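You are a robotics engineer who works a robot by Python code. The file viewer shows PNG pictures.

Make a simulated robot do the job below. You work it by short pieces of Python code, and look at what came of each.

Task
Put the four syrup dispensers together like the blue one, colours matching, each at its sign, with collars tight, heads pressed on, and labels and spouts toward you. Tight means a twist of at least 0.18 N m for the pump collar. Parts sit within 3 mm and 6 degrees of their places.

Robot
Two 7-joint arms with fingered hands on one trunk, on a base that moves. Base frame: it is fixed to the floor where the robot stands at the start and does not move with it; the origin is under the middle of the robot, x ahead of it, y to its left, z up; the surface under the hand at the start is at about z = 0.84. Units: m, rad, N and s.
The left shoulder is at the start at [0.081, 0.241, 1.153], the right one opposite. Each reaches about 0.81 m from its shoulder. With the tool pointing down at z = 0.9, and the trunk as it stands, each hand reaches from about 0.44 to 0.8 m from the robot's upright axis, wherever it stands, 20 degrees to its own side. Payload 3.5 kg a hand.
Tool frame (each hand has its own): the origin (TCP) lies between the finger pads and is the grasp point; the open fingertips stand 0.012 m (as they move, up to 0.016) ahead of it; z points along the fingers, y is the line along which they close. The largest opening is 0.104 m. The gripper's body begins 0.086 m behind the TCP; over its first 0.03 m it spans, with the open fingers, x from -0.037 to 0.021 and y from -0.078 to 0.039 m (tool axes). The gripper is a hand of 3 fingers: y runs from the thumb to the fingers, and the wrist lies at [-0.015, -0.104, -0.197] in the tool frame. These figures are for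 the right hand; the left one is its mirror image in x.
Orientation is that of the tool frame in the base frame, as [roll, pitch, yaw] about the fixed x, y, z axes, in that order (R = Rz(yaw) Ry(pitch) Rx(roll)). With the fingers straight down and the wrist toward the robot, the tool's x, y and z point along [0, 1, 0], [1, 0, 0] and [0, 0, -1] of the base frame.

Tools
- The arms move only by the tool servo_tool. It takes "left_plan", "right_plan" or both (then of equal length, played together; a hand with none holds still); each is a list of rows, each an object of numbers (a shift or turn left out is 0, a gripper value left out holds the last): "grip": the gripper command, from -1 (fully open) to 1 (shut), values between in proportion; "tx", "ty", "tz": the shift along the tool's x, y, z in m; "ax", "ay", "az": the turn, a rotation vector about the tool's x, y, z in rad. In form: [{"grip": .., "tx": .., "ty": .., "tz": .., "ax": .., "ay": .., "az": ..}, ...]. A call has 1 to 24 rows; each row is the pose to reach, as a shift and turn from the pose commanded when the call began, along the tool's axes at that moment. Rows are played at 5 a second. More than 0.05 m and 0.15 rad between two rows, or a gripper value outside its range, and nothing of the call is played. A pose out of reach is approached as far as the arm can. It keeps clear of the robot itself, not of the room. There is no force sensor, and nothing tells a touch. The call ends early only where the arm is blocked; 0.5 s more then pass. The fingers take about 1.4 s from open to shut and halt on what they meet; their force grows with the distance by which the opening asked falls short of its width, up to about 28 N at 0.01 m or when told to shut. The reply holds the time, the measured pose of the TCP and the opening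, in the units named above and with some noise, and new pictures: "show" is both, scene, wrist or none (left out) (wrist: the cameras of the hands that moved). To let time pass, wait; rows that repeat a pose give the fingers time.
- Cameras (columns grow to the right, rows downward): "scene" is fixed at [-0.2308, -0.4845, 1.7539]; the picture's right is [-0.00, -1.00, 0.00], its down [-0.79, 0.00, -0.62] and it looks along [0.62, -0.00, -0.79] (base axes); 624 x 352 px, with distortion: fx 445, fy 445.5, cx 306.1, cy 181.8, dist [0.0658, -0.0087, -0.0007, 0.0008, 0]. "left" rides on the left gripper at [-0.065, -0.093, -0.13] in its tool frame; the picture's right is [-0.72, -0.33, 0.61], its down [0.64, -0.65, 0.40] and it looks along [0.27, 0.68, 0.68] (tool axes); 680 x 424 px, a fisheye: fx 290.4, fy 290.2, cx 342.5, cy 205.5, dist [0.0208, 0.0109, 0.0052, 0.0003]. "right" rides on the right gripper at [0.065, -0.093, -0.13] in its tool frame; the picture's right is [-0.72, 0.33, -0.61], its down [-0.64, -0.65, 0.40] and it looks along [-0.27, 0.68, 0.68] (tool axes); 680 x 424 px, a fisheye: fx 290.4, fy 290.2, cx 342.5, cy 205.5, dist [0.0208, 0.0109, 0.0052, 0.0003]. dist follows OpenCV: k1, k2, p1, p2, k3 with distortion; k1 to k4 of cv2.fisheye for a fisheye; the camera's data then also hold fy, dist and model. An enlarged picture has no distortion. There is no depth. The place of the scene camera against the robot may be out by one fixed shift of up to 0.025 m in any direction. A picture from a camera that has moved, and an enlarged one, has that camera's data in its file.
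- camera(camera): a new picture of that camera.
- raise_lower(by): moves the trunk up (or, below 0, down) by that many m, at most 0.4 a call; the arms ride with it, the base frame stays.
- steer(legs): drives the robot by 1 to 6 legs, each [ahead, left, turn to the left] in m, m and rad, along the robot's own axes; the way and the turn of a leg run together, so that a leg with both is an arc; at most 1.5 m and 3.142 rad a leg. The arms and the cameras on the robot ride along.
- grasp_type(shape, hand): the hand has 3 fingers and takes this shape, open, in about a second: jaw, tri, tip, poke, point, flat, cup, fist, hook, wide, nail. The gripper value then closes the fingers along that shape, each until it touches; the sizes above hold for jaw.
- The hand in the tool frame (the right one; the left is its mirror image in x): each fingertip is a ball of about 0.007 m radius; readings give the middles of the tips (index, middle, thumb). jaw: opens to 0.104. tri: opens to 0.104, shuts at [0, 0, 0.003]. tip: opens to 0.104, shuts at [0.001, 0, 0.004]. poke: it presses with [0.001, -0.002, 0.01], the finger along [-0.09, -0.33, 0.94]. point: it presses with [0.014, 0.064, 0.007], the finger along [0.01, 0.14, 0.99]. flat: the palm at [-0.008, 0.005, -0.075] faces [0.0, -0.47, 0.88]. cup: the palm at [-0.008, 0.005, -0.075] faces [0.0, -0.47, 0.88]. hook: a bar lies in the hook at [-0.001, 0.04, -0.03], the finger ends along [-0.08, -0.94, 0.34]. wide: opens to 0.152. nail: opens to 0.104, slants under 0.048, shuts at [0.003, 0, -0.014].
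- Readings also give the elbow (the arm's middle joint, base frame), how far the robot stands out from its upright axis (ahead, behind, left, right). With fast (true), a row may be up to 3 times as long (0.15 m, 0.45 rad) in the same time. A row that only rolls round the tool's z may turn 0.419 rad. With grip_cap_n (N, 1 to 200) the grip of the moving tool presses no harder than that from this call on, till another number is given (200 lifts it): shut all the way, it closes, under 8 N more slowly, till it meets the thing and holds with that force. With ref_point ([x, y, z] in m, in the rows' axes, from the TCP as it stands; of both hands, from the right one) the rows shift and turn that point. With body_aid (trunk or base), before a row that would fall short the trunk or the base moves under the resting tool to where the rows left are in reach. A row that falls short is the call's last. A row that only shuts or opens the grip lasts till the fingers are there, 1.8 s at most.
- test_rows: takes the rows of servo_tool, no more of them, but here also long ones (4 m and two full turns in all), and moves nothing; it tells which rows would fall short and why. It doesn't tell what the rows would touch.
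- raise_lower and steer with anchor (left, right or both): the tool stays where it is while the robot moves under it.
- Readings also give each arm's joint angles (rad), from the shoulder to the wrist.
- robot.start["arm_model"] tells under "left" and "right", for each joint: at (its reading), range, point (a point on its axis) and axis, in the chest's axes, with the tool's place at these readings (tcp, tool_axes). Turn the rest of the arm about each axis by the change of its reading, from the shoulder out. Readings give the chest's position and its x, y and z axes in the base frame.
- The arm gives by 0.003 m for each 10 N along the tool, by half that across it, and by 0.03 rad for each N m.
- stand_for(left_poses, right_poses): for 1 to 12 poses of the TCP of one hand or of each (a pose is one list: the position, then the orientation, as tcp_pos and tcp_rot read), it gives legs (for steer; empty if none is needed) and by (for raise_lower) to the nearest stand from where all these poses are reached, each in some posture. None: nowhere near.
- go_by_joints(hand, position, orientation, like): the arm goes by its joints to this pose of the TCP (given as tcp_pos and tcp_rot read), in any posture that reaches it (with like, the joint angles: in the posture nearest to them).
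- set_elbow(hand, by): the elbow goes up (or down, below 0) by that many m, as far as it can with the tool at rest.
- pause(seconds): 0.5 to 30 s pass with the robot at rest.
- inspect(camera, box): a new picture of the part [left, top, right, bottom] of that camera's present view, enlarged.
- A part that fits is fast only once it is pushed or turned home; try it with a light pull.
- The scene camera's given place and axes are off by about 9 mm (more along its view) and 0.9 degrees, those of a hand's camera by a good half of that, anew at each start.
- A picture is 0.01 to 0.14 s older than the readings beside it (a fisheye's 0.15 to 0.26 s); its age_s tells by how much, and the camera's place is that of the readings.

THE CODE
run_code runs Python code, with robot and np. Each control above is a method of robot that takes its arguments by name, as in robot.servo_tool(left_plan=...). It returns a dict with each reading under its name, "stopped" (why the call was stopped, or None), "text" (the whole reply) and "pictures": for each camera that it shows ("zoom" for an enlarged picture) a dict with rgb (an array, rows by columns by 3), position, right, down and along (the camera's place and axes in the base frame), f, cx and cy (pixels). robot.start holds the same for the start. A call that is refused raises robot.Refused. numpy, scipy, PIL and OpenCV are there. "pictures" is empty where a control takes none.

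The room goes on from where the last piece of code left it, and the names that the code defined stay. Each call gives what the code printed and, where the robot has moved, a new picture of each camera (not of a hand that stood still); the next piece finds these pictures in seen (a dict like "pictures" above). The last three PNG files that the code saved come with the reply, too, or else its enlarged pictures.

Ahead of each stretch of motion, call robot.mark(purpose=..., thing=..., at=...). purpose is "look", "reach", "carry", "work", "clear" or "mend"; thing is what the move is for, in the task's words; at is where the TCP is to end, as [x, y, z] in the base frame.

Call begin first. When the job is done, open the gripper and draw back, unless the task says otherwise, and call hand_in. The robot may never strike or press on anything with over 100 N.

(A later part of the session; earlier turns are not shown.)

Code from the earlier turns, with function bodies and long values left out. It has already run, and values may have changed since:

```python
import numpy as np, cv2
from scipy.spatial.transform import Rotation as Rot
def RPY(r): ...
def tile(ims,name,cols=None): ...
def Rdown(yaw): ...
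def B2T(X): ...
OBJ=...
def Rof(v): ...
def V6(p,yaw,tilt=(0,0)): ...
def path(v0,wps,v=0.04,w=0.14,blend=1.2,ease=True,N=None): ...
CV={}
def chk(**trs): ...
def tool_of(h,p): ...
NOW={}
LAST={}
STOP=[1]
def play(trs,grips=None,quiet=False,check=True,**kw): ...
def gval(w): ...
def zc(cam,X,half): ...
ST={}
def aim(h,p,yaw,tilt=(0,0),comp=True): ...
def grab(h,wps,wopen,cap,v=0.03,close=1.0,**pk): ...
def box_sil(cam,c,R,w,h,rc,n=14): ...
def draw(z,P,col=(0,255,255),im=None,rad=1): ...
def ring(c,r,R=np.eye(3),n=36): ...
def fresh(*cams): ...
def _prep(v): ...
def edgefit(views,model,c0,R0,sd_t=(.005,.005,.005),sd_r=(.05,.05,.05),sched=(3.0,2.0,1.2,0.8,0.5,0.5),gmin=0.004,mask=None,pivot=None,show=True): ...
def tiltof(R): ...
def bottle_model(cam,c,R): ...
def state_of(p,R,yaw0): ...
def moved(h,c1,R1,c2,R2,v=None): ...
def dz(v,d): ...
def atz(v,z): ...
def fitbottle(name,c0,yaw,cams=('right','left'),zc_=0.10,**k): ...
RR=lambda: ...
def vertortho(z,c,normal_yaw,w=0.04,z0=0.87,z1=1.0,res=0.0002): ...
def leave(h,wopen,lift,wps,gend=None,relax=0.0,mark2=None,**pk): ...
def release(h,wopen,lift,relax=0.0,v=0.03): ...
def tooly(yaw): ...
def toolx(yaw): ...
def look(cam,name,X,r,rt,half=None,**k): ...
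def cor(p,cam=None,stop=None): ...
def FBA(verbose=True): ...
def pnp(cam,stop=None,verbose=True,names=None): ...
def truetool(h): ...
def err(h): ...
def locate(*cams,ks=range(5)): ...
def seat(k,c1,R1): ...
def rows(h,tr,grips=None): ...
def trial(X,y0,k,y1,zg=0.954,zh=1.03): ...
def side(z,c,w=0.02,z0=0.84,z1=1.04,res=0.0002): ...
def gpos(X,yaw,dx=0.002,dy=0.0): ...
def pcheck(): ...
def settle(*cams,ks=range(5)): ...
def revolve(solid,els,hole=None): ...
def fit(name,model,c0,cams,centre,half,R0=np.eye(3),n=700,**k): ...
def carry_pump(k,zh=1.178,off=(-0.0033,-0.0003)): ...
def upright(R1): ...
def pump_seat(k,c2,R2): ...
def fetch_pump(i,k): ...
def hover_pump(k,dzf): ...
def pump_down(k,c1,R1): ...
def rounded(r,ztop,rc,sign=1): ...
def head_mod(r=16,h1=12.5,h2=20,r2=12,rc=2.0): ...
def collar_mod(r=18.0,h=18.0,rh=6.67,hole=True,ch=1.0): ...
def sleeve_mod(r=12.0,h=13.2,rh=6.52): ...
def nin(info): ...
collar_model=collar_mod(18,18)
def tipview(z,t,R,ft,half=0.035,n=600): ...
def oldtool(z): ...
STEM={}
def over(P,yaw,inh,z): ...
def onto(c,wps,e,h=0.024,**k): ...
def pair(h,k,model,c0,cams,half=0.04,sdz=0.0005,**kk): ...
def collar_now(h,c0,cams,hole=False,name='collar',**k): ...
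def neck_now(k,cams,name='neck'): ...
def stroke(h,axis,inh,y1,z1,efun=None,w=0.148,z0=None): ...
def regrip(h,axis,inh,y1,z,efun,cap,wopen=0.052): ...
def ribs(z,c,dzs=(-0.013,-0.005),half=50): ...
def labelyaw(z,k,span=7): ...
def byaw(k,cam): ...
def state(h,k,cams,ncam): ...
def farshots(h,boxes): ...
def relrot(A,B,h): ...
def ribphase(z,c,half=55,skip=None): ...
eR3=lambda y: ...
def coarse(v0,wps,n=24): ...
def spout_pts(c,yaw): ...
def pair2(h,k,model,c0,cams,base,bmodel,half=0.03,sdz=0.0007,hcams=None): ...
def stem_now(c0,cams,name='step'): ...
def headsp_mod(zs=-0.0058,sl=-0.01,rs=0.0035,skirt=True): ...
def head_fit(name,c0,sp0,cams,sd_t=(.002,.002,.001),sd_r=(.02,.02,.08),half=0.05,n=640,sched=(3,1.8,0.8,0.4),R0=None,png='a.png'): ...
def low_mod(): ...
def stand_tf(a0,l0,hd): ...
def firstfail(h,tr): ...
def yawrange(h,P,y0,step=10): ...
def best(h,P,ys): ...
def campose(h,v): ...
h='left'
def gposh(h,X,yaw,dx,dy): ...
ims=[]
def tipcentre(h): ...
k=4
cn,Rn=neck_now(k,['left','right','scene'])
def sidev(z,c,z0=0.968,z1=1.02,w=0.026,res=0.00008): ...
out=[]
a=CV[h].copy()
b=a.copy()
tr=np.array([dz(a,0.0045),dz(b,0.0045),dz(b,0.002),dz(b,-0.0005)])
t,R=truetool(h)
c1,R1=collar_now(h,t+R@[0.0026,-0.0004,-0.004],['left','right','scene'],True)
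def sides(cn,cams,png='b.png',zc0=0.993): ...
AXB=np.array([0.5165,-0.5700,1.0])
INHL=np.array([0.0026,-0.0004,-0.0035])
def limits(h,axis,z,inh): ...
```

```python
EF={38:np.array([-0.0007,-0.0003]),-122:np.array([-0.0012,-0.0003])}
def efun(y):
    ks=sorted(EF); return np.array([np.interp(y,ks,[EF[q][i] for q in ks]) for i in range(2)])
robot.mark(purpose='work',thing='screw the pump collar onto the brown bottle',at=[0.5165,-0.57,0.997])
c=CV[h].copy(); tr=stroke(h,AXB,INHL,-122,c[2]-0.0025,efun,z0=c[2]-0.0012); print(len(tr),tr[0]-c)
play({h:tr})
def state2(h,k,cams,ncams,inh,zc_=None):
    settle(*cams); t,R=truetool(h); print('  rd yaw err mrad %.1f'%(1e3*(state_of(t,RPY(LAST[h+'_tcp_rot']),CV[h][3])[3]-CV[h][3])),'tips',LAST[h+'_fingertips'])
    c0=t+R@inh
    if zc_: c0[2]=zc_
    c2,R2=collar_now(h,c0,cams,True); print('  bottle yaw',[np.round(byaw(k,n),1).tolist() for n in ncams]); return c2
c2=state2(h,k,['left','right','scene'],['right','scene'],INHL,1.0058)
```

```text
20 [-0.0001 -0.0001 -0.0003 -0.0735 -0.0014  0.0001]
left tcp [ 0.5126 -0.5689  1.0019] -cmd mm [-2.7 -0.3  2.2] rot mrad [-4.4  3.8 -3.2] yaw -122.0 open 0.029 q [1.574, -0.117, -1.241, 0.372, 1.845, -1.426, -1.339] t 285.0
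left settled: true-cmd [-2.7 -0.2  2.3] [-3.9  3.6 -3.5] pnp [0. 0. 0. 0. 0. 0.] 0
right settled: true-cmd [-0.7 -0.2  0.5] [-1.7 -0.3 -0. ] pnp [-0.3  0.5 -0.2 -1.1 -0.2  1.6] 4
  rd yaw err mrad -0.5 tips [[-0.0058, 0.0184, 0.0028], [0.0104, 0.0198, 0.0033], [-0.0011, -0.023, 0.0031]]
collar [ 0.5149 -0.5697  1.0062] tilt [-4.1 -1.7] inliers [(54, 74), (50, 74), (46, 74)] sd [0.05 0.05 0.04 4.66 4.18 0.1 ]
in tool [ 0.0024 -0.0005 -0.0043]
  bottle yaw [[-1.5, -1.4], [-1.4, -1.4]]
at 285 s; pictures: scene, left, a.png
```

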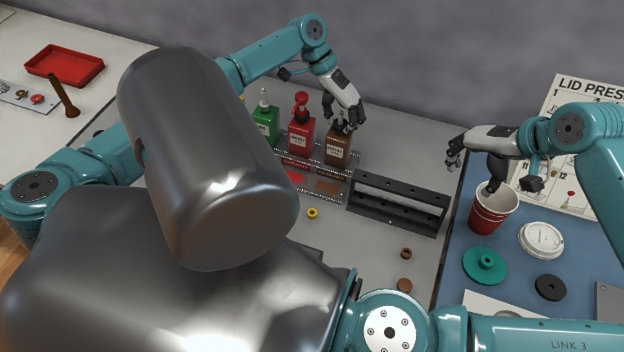

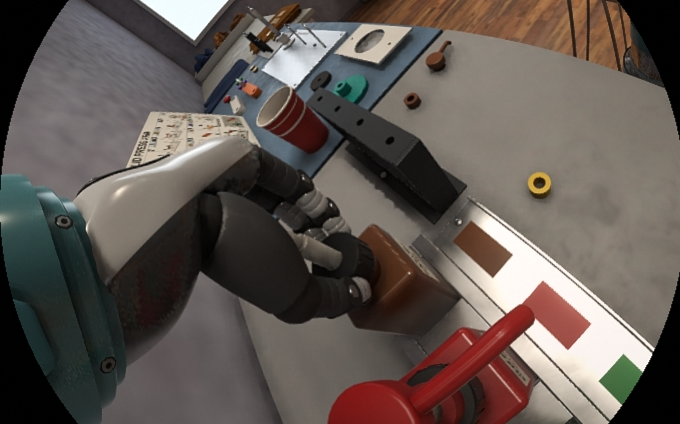

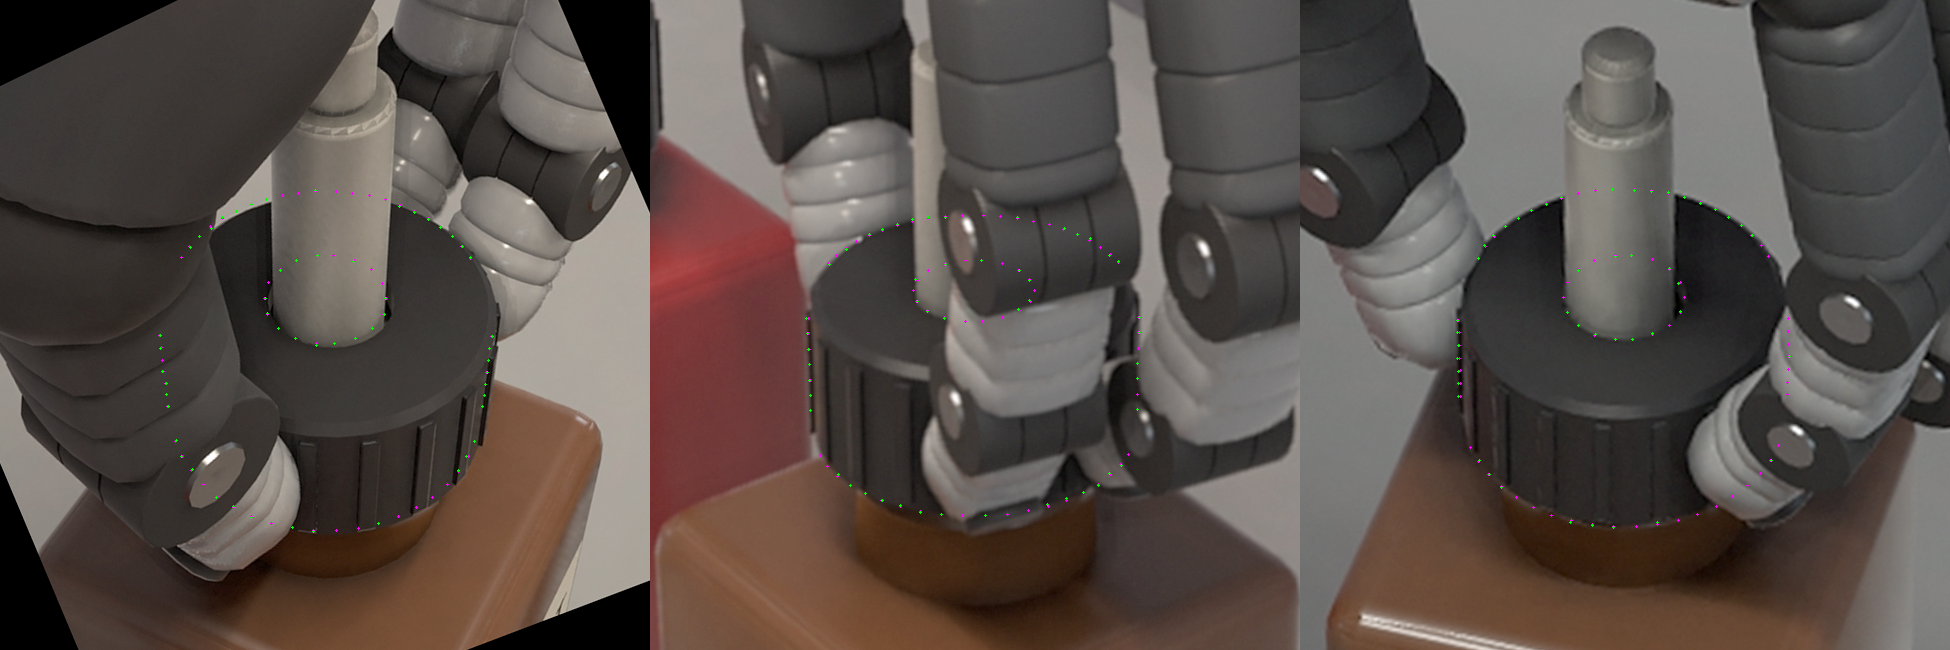

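```python
EF[-122]=np.array([-0.0027,-0.0002]); AXB=np.array([0.5160,-0.5699,1.0])
def cycle(h,axis,inh,ya,yb,ztop,cap,press=0.0010,ez=0.0003,show=True):
    regrip(h,axis,inh,ya,ztop+inh[2]-ez,efun,cap)
    c=CV[h].copy(); tr=stroke(h,axis,inh,yb,c[2]-press-0.003*(ya-yb)/360,efun,z0=c[2]-press)
    return play({h:tr})
cycle(h,AXB,INHL,34,-122,1.0062,12)
c2=state2(h,k,['left','right','scene'],['right','scene'],INHL,1.0049)
```

```text
left tcp [ 0.5169 -0.571   1.0024] -cmd mm [-1.6  0.5  0. ] rot mrad [-0.5  0.1 -2.5] yaw 34.0 open 0.0311 q [1.642, -0.333, -1.599, 0.654, 0.953, -1.759, 1.897] t 290.0
left tcp [ 0.5152 -0.5694  1.0011] -cmd mm [-1.1 -0.7  1. ] rot mrad [-4.8  1.2 -0.6] yaw -122.0 open 0.0287 q [1.585, -0.138, -1.267, 0.321, 1.873, -1.426, -1.367] t 294.5
left settled: true-cmd [-1.  -0.8  1. ] [-2.8 -0.3 -0.2] pnp [0. 0. 0. 0. 0. 0.] 0
right settled: true-cmd [-0.7  0.   0.6] [-1.9 -0.4  0.1] pnp [-0.3  0.5 -0.2 -1.1 -0.1  1.4] 4
  rd yaw err mrad -0.5 tips [[-0.0064, 0.0212, 0.0031], [0.0103, 0.0211, 0.0031], [-0.0004, -0.0224, 0.0029]]
collar [ 0.5165 -0.5704  1.0045] tilt [3.7 2.4] inliers [(52, 74), (48, 74), (51, 74)] sd [0.05 0.05 0.04 4.36 4.58 0.1 ]
in tool [ 0.0016  0.0001 -0.0034]
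  bottle yaw [[-1.8, -2.3], [-1.8, -1.9]]
at 295 s; pictures: scene, a.png
```

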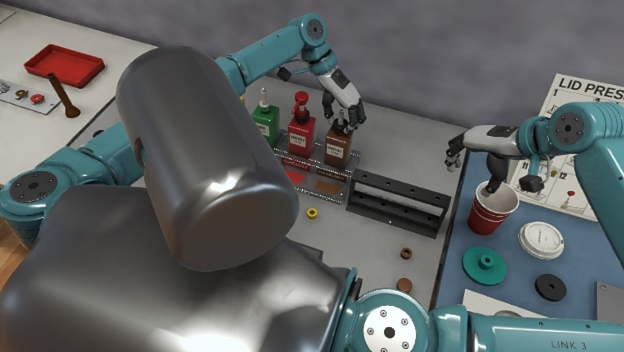

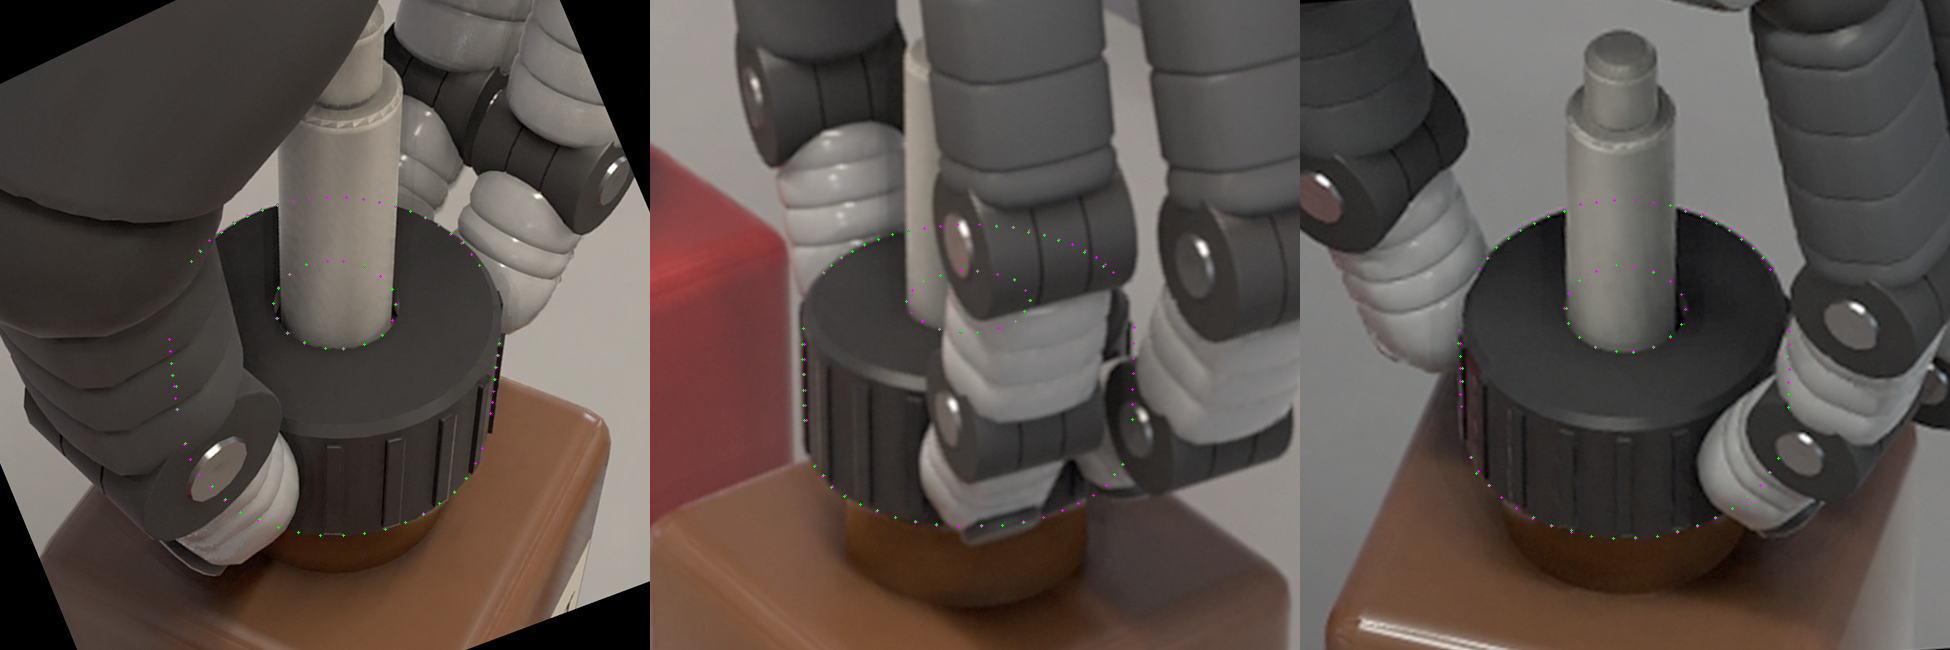

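```python
EF.clear(); EF.update({34:np.array([-0.0012,0.0002]),-122:np.array([-0.0018,-0.0005])}); AXB=np.array([0.5162,-0.5702,1.0])
cycle(h,AXB,INHL,34,-122,1.0047,12)
c2=state2(h,k,['left','right','scene'],['right','scene'],INHL,1.0034)
if c2[2]>1.0028:
    cycle(h,AXB,INHL,34,-122,c2[2],12)
    c2=state2(h,k,['left','right','scene'],['right','scene'],INHL,1.0022)
```

```text
left tcp [ 0.5179 -0.5719  1.0013] -cmd mm [-1.3  0.5  0.4] rot mrad [ 4.  -4.  -4.4] yaw 34.0 open 0.0283 q [1.646, -0.349, -1.634, 0.623, 0.979, -1.737, 1.89] t 300.8
left tcp [ 0.5153 -0.5698  1.0005] -cmd mm [-0.3 -1.1  1.9] rot mrad [ 1.4  1.1 -0.9] yaw -122.0 open 0.027 q [1.6, -0.133, -1.368, 0.328, 1.972, -1.412, -1.365] t 305.5
left settled: true-cmd [-0.4 -1.   2. ] [1.9 0.6 0.2] pnp [0. 0. 0. 0. 0. 0.] 0
right settled: true-cmd [-0.6  0.   0.7] [-2.  -0.7 -0.1] pnp [-0.3  0.5 -0.2 -1.1 -0.   1.4] 4
  rd yaw err mrad 0.5 tips [[-0.006, 0.0197, 0.0037], [0.0111, 0.0208, 0.0028], [-0.0008, -0.0221, 0.0032]]
collar [ 0.5168 -0.5711  1.0033] tilt [-3.9 -1.8] inliers [(53, 74), (53, 74), (47, 74)] sd [0.05 0.05 0.04 4.77 4.83 0.1 ]
in tool [ 0.002   0.0003 -0.0027]
  bottle yaw [[-2.2, -2.3], [-2.1, -2.0]]
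left tcp [ 0.5177 -0.5719  1.0001] -cmd mm [-1.4  0.4  0.6] rot mrad [-1.5  1.2  1.3] yaw 34.0 open 0.0292 q [1.63, -0.34, -1.588, 0.635, 0.935, -1.752, 1.888] t 311.7
left tcp [ 0.5146 -0.5691  0.9981] -cmd mm [-0.9 -0.4  0.9] rot mrad [-2.3  3.2 -0.9] yaw -122.0 open 0.0266 q [1.576, -0.129, -1.262, 0.344, 1.866, -1.421, -1.356] t 316.1
left settled: true-cmd [-1.8 -0.7  1. ] [-6.   3.3 -2.9] pnp [0. 0. 0. 0. 0. 0.] 0
right settled: true-cmd [-0.7 -0.   0.6] [-1.9 -0.3  0.1] pnp [-0.3  0.7 -0.2 -1.1 -0.2  1.6] 4
  rd yaw err mrad -2.5 tips [[-0.0074, 0.0188, 0.0036], [0.0118, 0.0202, 0.0039], [-0.0007, -0.0231, 0.0028]]
collar [ 0.5166 -0.5703  1.0022] tilt [-10.4  10.3] inliers [(54, 74), (50, 74), (52, 74)] sd [0.06 0.05 0.05 4.84 4.23 0.1 ]
in tool [ 0.0029 -0.0007 -0.0039]
  bottle yaw [[-2.1, -2.2], [-1.9, -2.0]]
at 317 s; pictures: scene, a.png
```

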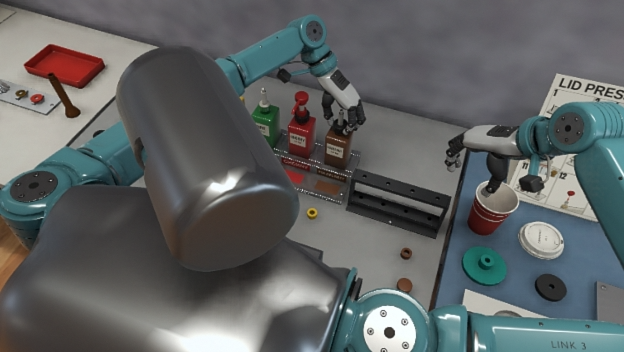

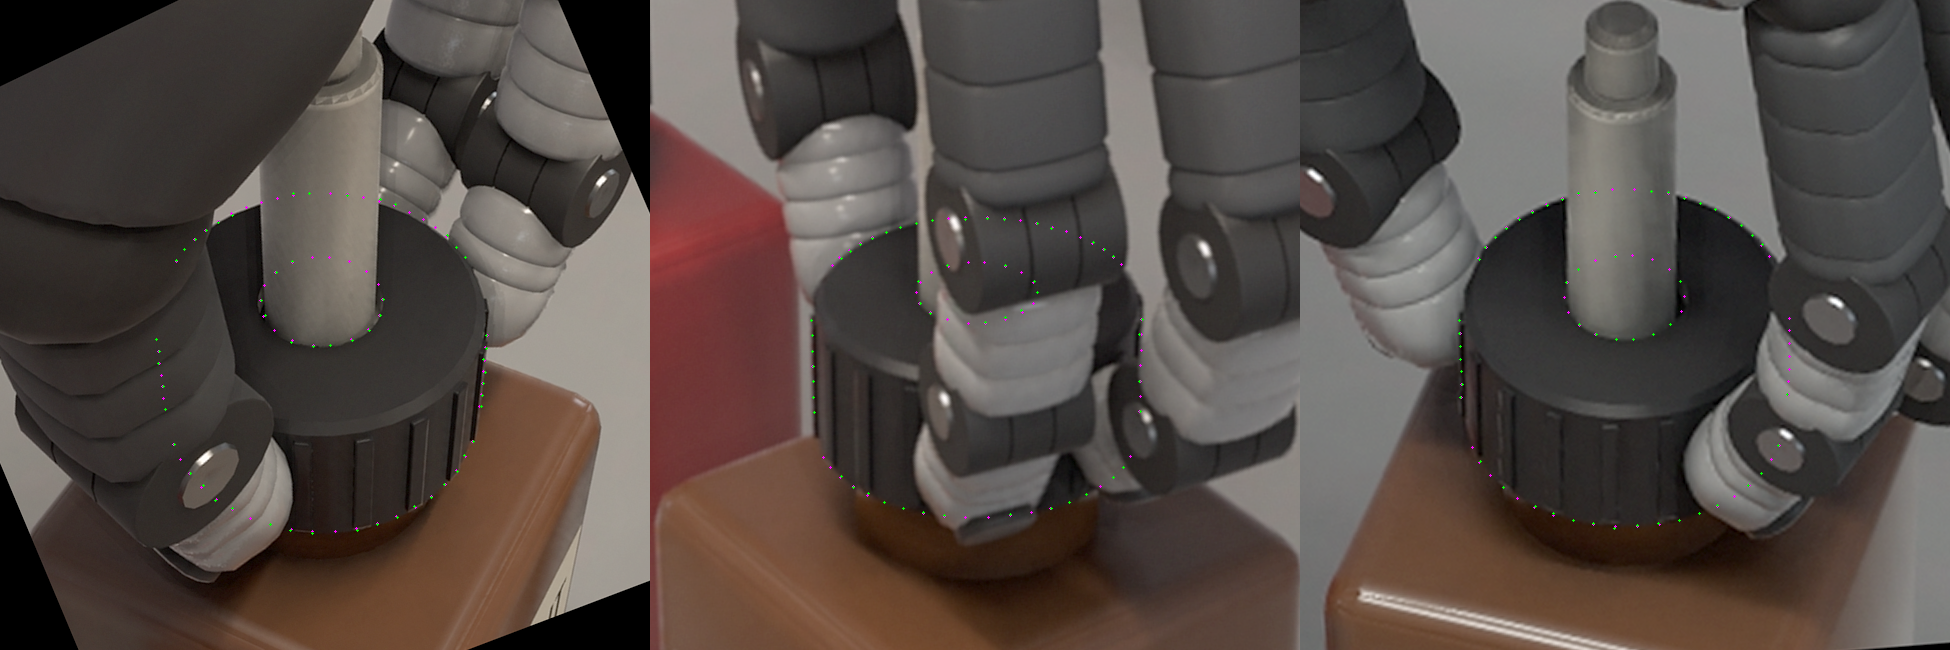

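```python
def twist(h,k,cams,inh,zt,ribcam='scene'):
    settle(*cams); t,R=truetool(h); ye=1e3*(state_of(t,RPY(LAST[h+'_tcp_rot']),CV[h][3])[3]-CV[h][3]); c0=t+R@inh; c0[2]=zt
    c2,R2=collar_now(h,c0,cams,True)
    print('  yaw %.1f: yaw err mrad cam %.1f rd %.1f'%(np.degrees(CV[h][3]),err(h)[1][2]*1e3,ye),'tips',LAST[h+'_fingertips'],'ribs',[ribphase(cor(ST['collar',c,STOP[0]]),c2) for c in cams]); return c2
EF[-122]=np.array([-0.0012,-0.0006])
cycle(h,AXB,INHL,34,-52,1.0022,20)
c2=twist(h,k,['left','right','scene'],INHL,1.0015)
```

```text
left tcp [ 0.5168 -0.5713  0.9992] -cmd mm [-2.4  1.1  0.8] rot mrad [ 0.3 -1.4 -0.7] yaw 34.0 open 0.025 q [1.614, -0.339, -1.569, 0.641, 0.904, -1.756, 1.89] t 321.4
left tcp [ 0.5136 -0.572   0.9982] -cmd mm [-2.  -0.2  1.5] rot mrad [-2.9 -3.9 -3.2] yaw -52.0 open 0.0243 q [1.609, 0.232, -1.566, 1.375, 1.093, -1.023, 0.719] t 324.3
left settled: true-cmd [-0.8 -0.9  0.7] [-4.  -1.3 -0.4] pnp [ 0.5 -0.3 -0.1  1.   1.9 -0.4] 1
right settled: true-cmd [-0.6 -0.2  0.6] [-1.8 -0.4 -0.1] pnp [-0.3  0.5 -0.2 -1.1 -0.2  1.6] 4
collar [ 0.5152 -0.5699  1.0015] tilt [-5.5  2.1] inliers [(49, 74), (51, 74), (47, 74)] sd [0.07 0.05 0.06 4.18 3.72 0.1 ]
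in tool [ 0.0021 -0.002  -0.0041]
  yaw -52.0: yaw err mrad cam -0.4 rd -1.2 tips [[-0.0058, 0.0202, 0.0051], [0.0118, 0.0194, 0.0039], [-0.0012, -0.0242, 0.0022]] ribs [18.2, 1.21, 19.42]
at 325 s; pictures: scene, left, a.png
```

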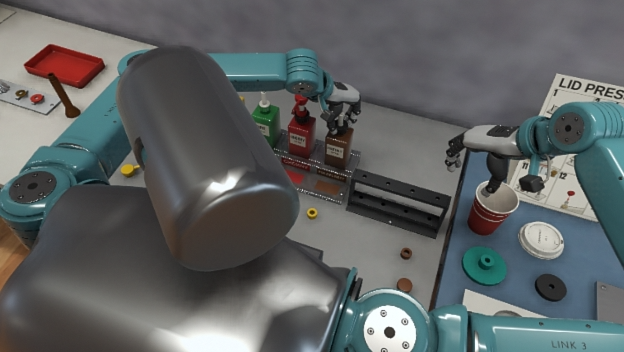

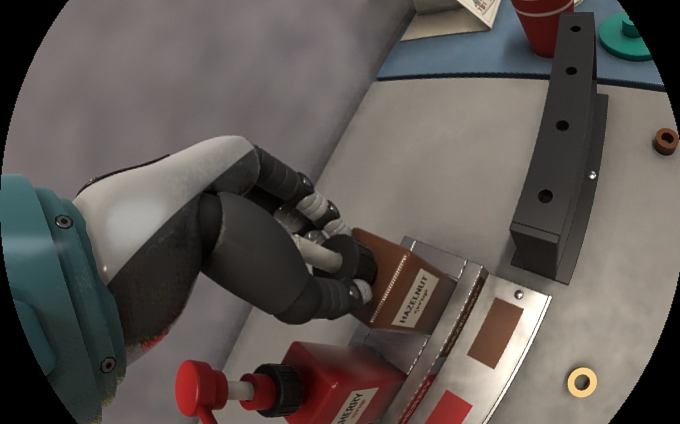

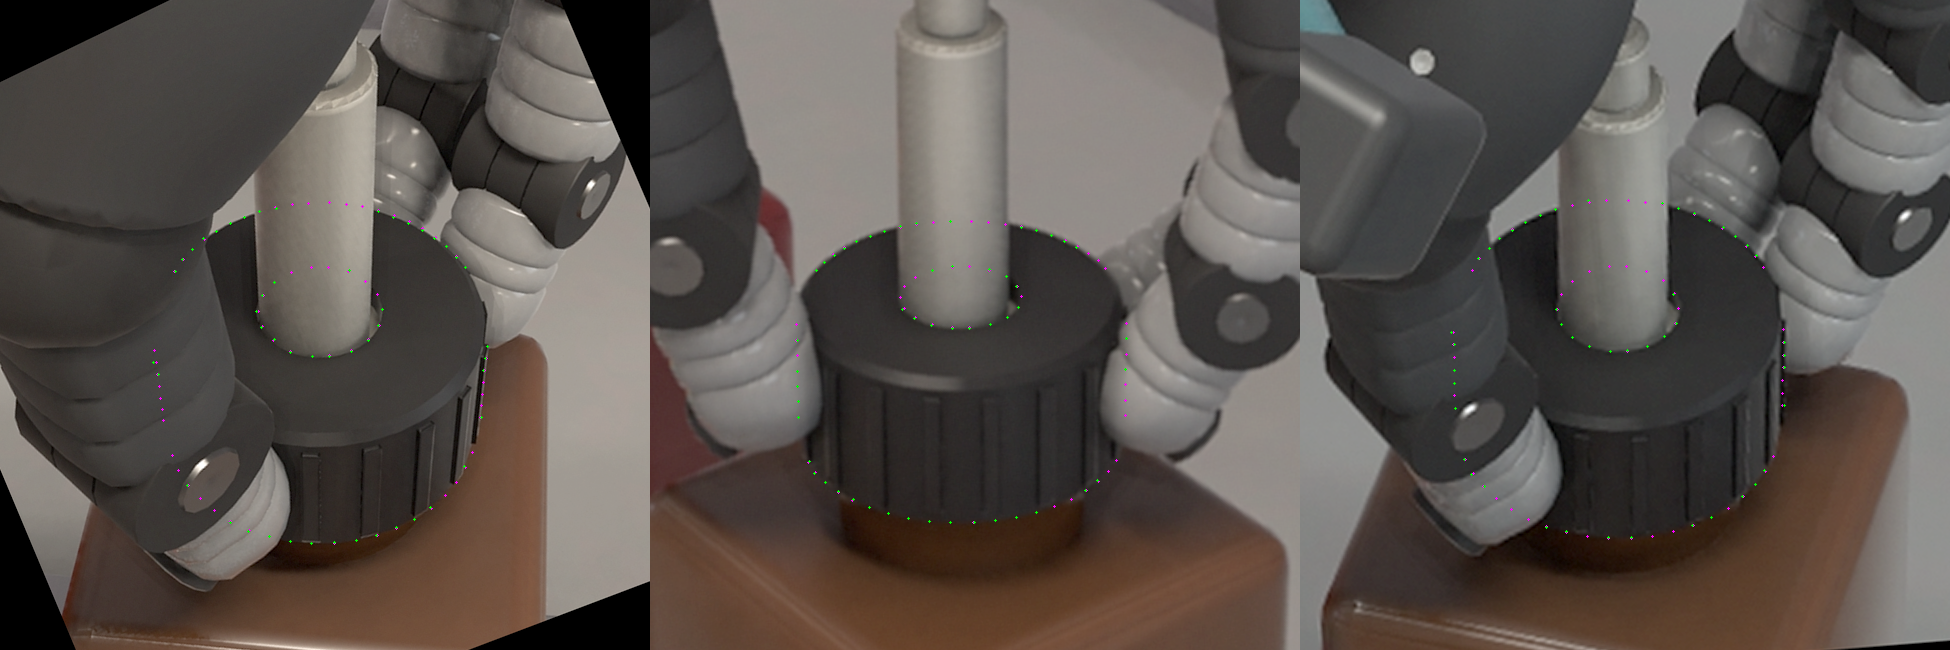

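```python
def yerr(h):
    t,R=tool_of(h,NOW[h]); return 1e3*(state_of(t,RPY(LAST[h+'_tcp_rot']),CV[h][3])[3]-CV[h][3]), 1e3*Rot.from_matrix(R@Rof(CV[h]).T).as_rotvec()[2]
def turnon(h,axis,inh,dy,pitch=0.003):
    c=CV[h].copy(); y0=np.degrees(c[3]); n=max(2,int(np.ceil(dy/7.5))); out=[]
    P0=c[:3]+Rdown(c[3])@[inh[0],inh[1],0]
    for i in range(1,n+1):
        y=y0-dy*i/n; v=over(P0,y,inh,c[2]-pitch*dy*i/n/360); v[4:]=c[4:]; out.append(v)
    play({h:np.array(out)},quiet=True); a=yerr(h); print('yaw %.1f err rd %.1f cam %.1f'%(np.degrees(CV[h][3]),*a),LAST[h+'_fingertips'],LAST[h+'_opening'],LAST['clock']); return a
for dy in (28,15,15,10):
    a=turnon(h,AXB,INHL,dy)
    if np.mean(a)>5: break
c2=twist(h,k,['left','right','scene'],INHL,1.0012)
```

```text
yaw -80.0 err rd -1.5 cam -3.6 [[-0.0058, 0.0202, 0.0051], [0.0097, 0.0194, 0.0034], [-0.0012, -0.0242, 0.0022]] 0.0243 326.0
yaw -95.0 err rd 2.3 cam -0.4 [[-0.0058, 0.0202, 0.0051], [0.0111, 0.0186, 0.0037], [-0.0026, -0.024, 0.0028]] 0.0245 327.0
yaw -110.0 err rd 10.1 cam 7.1 [[-0.0067, 0.0186, 0.0044], [0.0102, 0.0176, 0.0045], [-0.0048, -0.0239, 0.0031]] 0.0245 328.1
left settled: true-cmd [-1.1 -2.   1.8] [-2.3  2.7  9.1] pnp [-0.3 -0.4  0.2  1.4 -1.2 -0.3] 1
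right settled: true-cmd [-0.5 -0.1  0.5] [-1.8 -0.2  0. ] pnp [-0.3  0.5 -0.1 -1.2 -0.2  1.4] 4
collar [ 0.5148 -0.57    1.0015] tilt [-4.  -6.1] inliers [(56, 74), (42, 74), (50, 74)] sd [0.06 0.05 0.05 4.62 4.58 0.1 ]
in tool [ 0.0005 -0.0017 -0.0036]
  yaw -110.0: yaw err mrad cam 9.1 rd 11.1 tips [[-0.0067, 0.0186, 0.0044], [0.0102, 0.0176, 0.0045], [-0.0042, -0.024, 0.0028]] ribs [17.45, 2.08, 0.65]
at 329 s; pictures: scene, left, a.png
```

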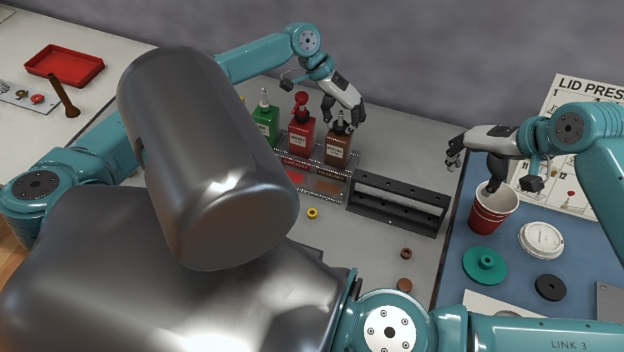

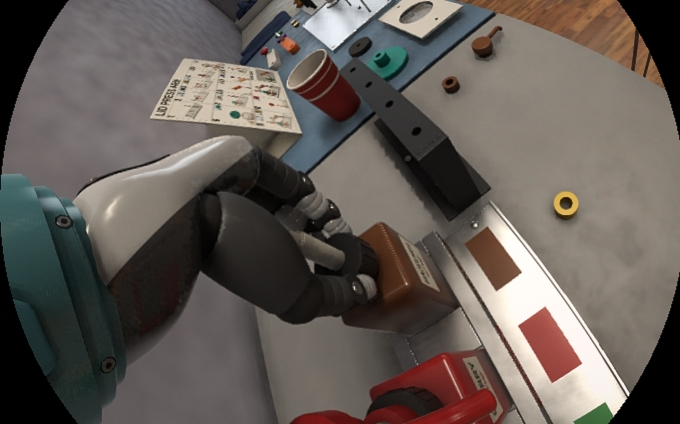

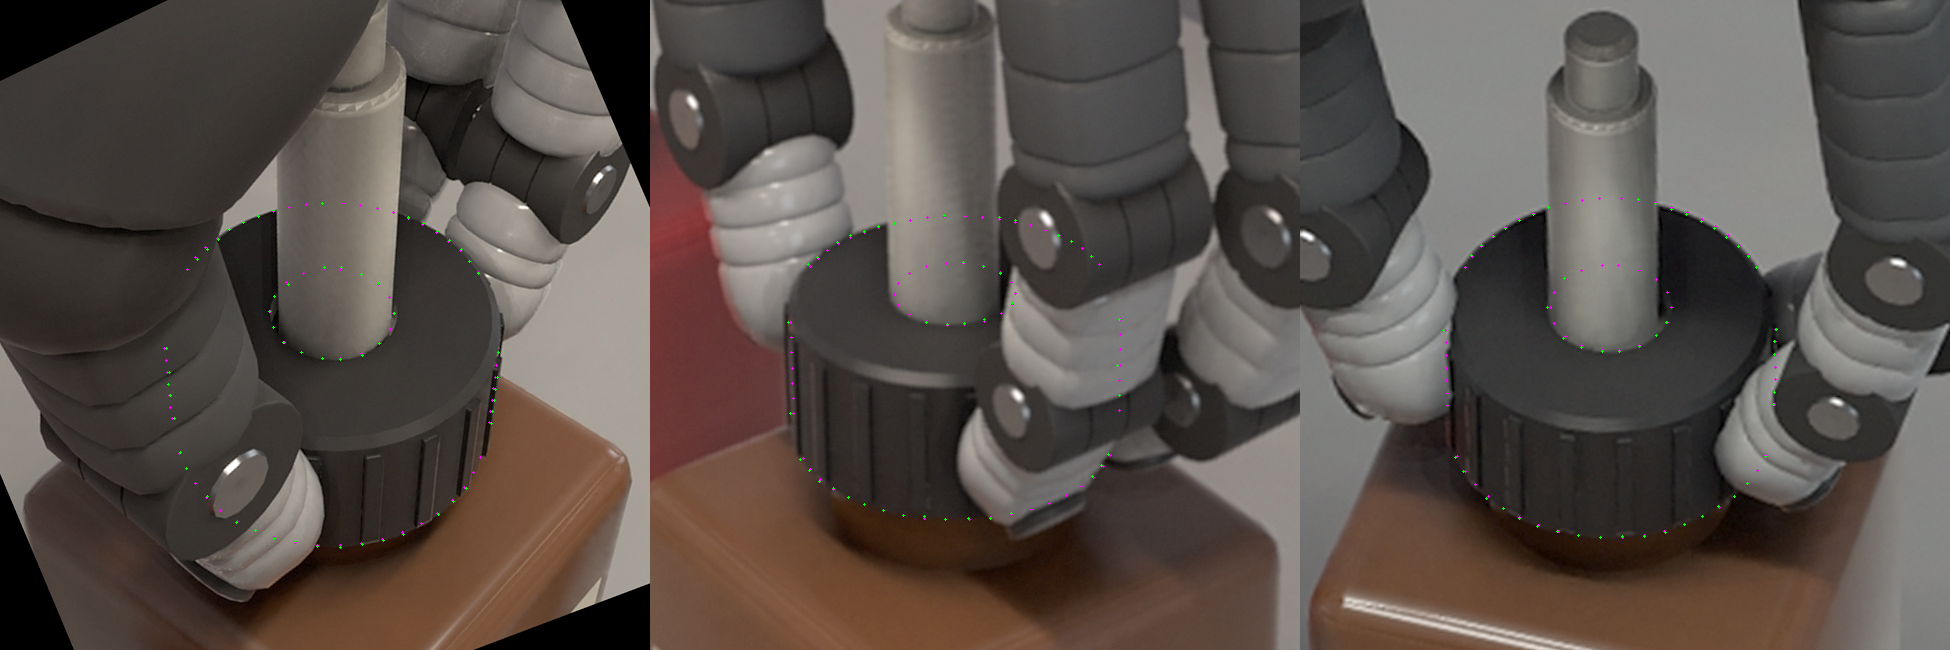

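```python
def avgpose(h,n=6):
    Rs=[];ts=[]
    for i in range(n):
        p=robot.camera(camera=h)['pictures'][h]; t,R=tool_of(h,p); Rs.append(Rot.from_matrix(R@Rof(CV[h]).T).as_rotvec()*1e3); ts.append((t-CV[h][:3])*1e3)
    return np.mean(ts,0),np.mean(Rs,0),np.std(Rs,0)
BOX=[[150,55,300,140],[300,5,480,110],[470,0,600,60]]
A_=farshots(h,BOX); p0=avgpose(h); q0=np.array(LAST[h+'_joint angles']); rd0=yerr(h)
robot.mark(purpose='clear',thing='brown pump collar',at=[float(CV[h][0]),float(CV[h][1]),1.08])
play({h:np.array([CV[h]])},{h:gval(0.056)})
settle('left','right','scene'); B_=farshots(h,BOX); p1=avgpose(h)
print(p0,p1,rd0,yerr(h),relrot(A_,B_,h),np.array(LAST[h+'_joint angles'])-q0)
c2,R2=collar_now(h,c2,['left','right','scene'],True); print([ribphase(cor(ST['collar',c,STOP[0]]),c2) for c in ['left','right','scene']],[np.round(byaw(k,n),1).tolist() for n in ('right','scene')])
cn,Rn=neck_now(k,['left','right','scene'])
```

```text
left tcp [ 0.5124 -0.5716  0.9981] -cmd mm [-2.5 -2.1  1.9] rot mrad [ 0.3  2.1 -1.4] yaw -110.0 open 0.056 q [1.529, 0.061, -1.314, 0.763, 1.803, -1.229, -0.958] t 330.1
left settled: true-cmd [-2.2 -2.   1.7] [ 0.4  1.5 -0.7] pnp [ 0.1  0.2  0.1 -0.7 -0.2 -0.1] 1
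right settled: true-cmd [-0.6 -0.1  0.5] [-1.7 -0.3 -0. ] pnp [-0.3  0.5 -0.2 -1.1 -0.2  1.5] 4
(array([-0.9155, -1.2244,  1.3899]), array([-0.514 ,  2.2148,  9.2667]), array([0., 0., 0.])) (array([-2.4343, -2.1518,  1.9252]), array([ 0.1882,  1.8369, -1.3601]), array([0., 0., 0.])) (np.float64(11.065443052314272), np.float64(9.26673258180558)) (np.float64(-0.9338532743057293), np.float64(-1.3601046519779585)) (array([ 1.03, -0.11, -8.77]), 142, 0.09) [ 0.    -0.004  0.002 -0.005  0.002 -0.006 -0.012]
collar [ 0.5164 -0.5707  1.0017] tilt [3.6 0.2] inliers [(35, 74), (42, 74), (63, 74)] sd [0.06 0.05 0.06 5.15 4.68 0.1 ]
in tool [ 0.0033 -0.0021 -0.0037]
[18.83, 1.6, 19.11] [[-1.6, -1.7], [-1.5, -1.6]]
neck [ 0.5161 -0.5703  0.9952] tilt [-1.5  0.7] inliers [(62, 86), (43, 86), (60, 86)] sd [0.07 0.06 0.06 1.28 1.38 2.37]
  bottle yaw-rack -1.5 off pocket (a,l) [-0.3 -0. ]
at 331 s; pictures: scene, left, a.png, b.png
```

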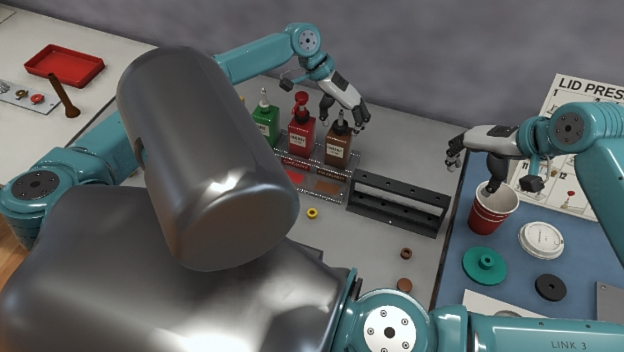

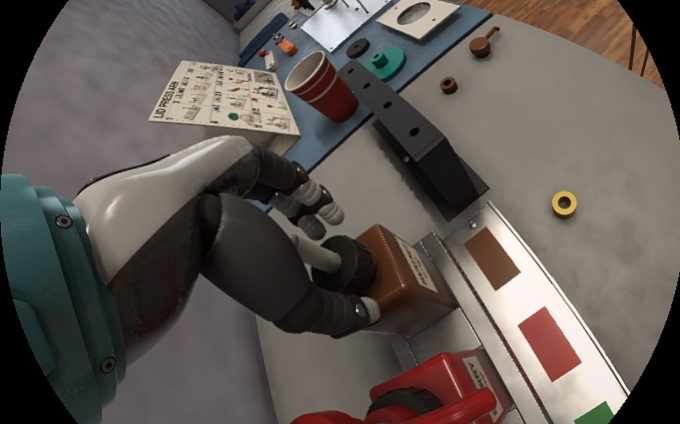

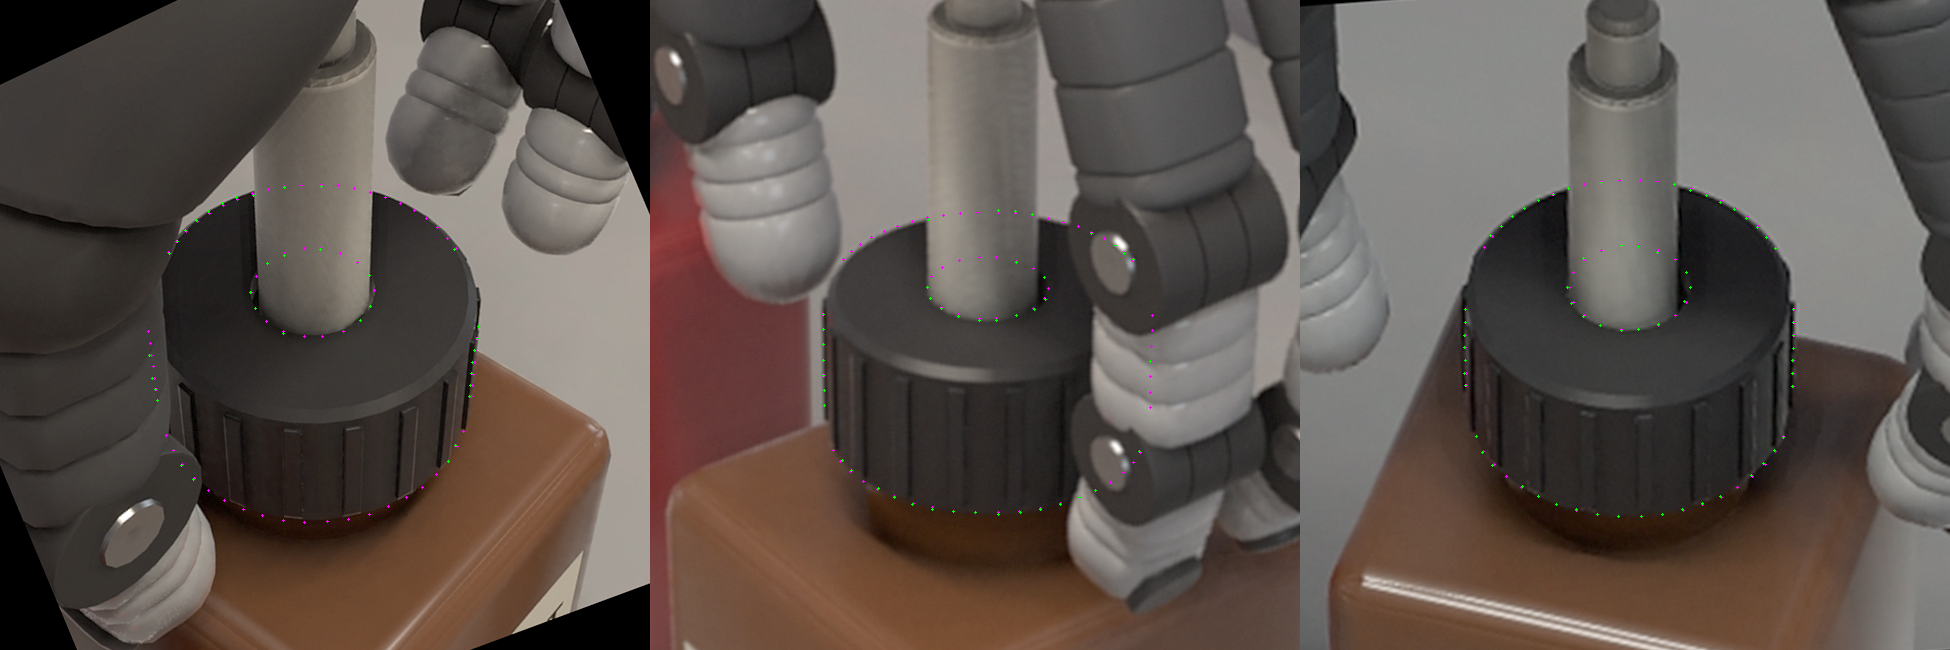

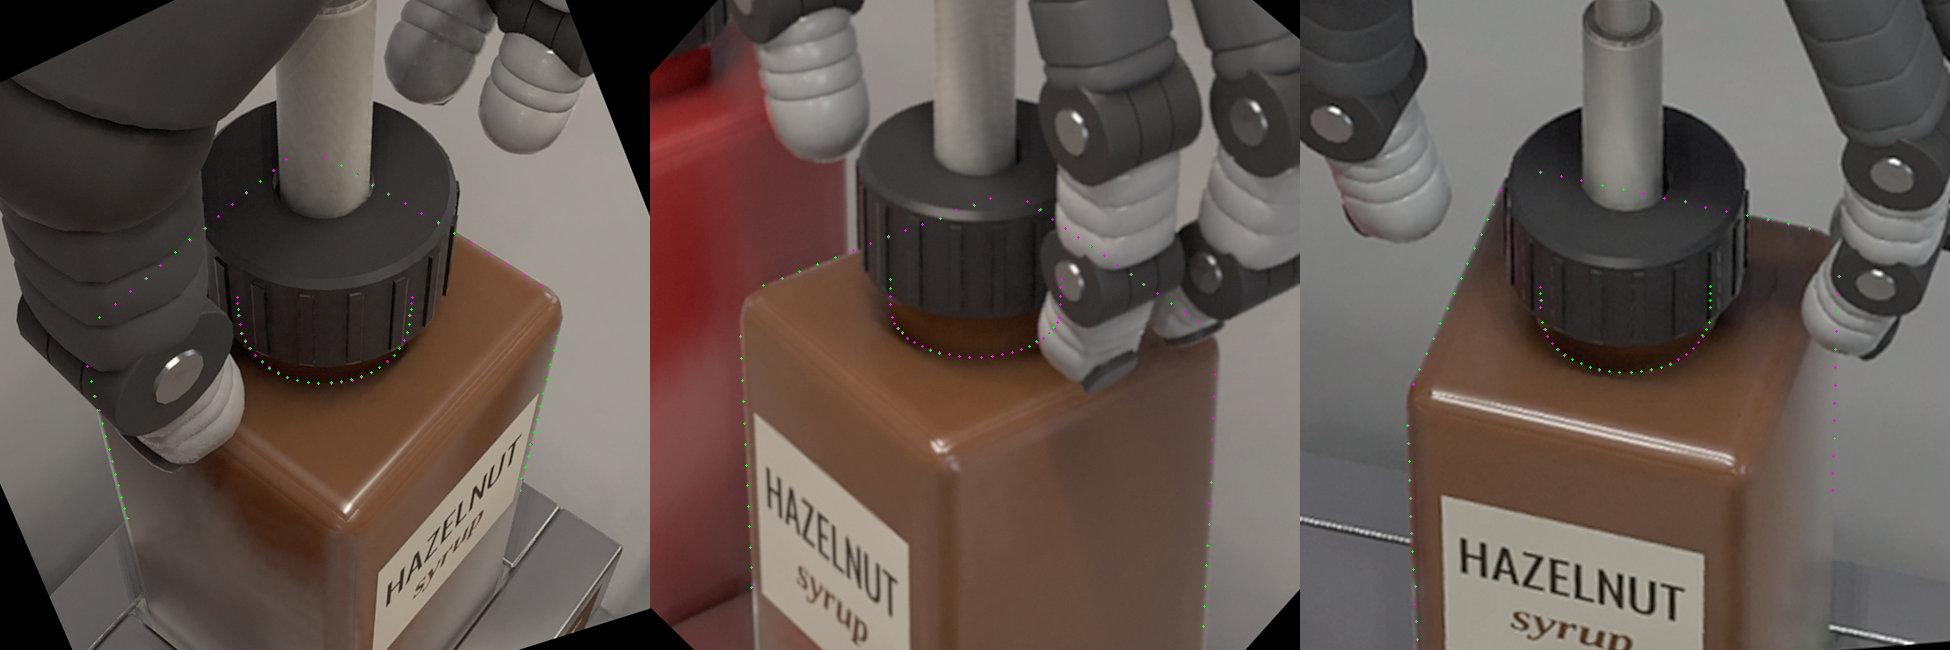

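```python
COLT={4:c2.copy(),3:np.array([0.5517,-0.4788,1.0015])}
c=CV[h].copy(); X=OBJ['col2']; yk=78; k=2; m=STEM[k][0]
hov=V6([*gposh(h,X,yk,0.0024,0.0008)[:2],0.880],yk); hov[:2]-=[-0.002,0.0005]
wps=[atz(c,1.092),V6([0.535,-0.30,1.11],-35),V6([0.54,-0.03,1.04],40),atz(hov,0.925),hov]
e=over(m,80,INHL,1.0485)
w2=[atz(hov,0.853),atz(hov,0.92),V6([0.55,-0.08,1.08],79),V6([0.565,-0.3,1.11],80),atz(e,1.09),atz(e,0.995),V6([m[0],m[1],0.995],-127)]
print(chk(left=coarse(c,wps+w2)),len(coarse(c,wps+w2)))
tr=path(c,wps,v=0.046,w=0.148,blend=1.0); print(len(tr),chk(left=tr)); print(np.round(np.c_[tr[:,:3],np.degrees(tr[:,3])],3))
```

```text
(True, 'every row is in reach') 22
27 (True, 'every row is in reach')
[[   0.515   -0.569    1.016 -110.   ]
 [   0.515   -0.569    1.054 -109.917]
 [   0.516   -0.551    1.091 -104.876]
 [   0.518   -0.521    1.095  -96.652]
 [   0.521   -0.492    1.097  -88.427]
 [   0.523   -0.462    1.099  -80.202]
 [   0.525   -0.433    1.101  -71.977]
 [   0.527   -0.403    1.103  -63.752]
 [   0.529   -0.374    1.105  -55.528]
 [   0.532   -0.344    1.107  -47.303]
 [   0.534   -0.315    1.108  -39.078]
 [   0.535   -0.285    1.105  -30.853]
 [   0.536   -0.255    1.098  -22.628]
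 [   0.536   -0.226    1.091  -14.404]
 [   0.537   -0.196    1.083   -6.179]
 [   0.537   -0.167    1.075    2.046]
 [   0.538   -0.137    1.068   10.271]
 [   0.539   -0.107    1.06    18.496]
 [   0.539   -0.078    1.052   26.721]
 [   0.54    -0.048    1.044   34.945]
 [   0.541   -0.019    1.029   43.17 ]
 [   0.542    0.009    1.006   51.395]
 [   0.543    0.036    0.981   59.62 ]
 [   0.544    0.064    0.956   67.845]
 [   0.545    0.09     0.923   75.43 ]
 [   0.545    0.099    0.893   77.975]
 [   0.545    0.099    0.88    78.   ]]
at 331 s; pictures: scene
```

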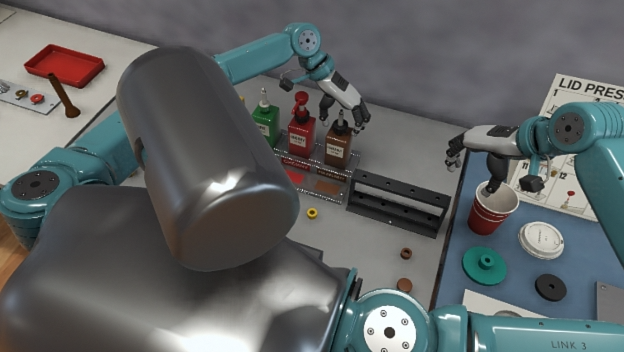

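```python
robot.mark(purpose='reach',thing='pump collar for the green dispenser',at=[float(X[0]),float(X[1]),0.8555])
play({h:tr},{h:gval(0.058)},check=False)
def see_loose(h,n,model,r_,rt,zt,half):
    settle(h); ims.clear(); f=look(h,n,[*OBJ[n][:2],zt],r_,rt,tol=0.005,rtol=0.04,add=False)
    c1,R1,ov=fit(n,model,f['c'],[h],-0.008,half,n=600,sd_t=(.001,.001,.0002),sd_r=(1e-4,1e-4,1e-4),sched=(1.2,0.8,0.4)); tile(ov,'a.png')
    t,R=truetool(h); print('in tool',R.T@(c1-t),'vs map',(c1-OBJ[n])*1e3); return c1
c1=see_loose(h,'col2',collar_model,0.00667,'col_in',0.858,0.034)
```

```text
left tcp [ 0.5343 -0.2245  1.0906] -cmd mm [-2.1  1.3 -0.2] rot mrad [-4.7 -1.5  2. ] yaw -14.4 open 0.0577 q [1.784, 1.222, -1.456, 2.155, 1.154, -1.4, 1.066] t 333.8
left tcp [0.5428 0.101  0.8808] -cmd mm [-2.6  2.2  0.8] rot mrad [ 3.2 -2.7 -1.5] yaw 78.0 open 0.0577 q [1.396, 1.44, -1.752, 1.651, 0.888, -1.422, 2.147] t 336.7
left settled: true-cmd [-2.7  2.1  1.2] [ 3.1 -2.9 -2.7] pnp [0. 0. 0. 0. 0. 0.] 0
col2 left 168 [0.5414 0.0997 0.858 ] r 6.75 q 0.87
col2 [0.5415 0.0997 0.858 ] tilt [-0. -0.] inliers [(59, 74)] sd [0.07 0.12 0.17 0.1  0.1  0.1 ]
in tool [ 0.0009 -0.0014  0.0232] vs map [ 0.6314  0.7481 -0.0433]
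at 337 s; pictures: scene, left, a.png
```

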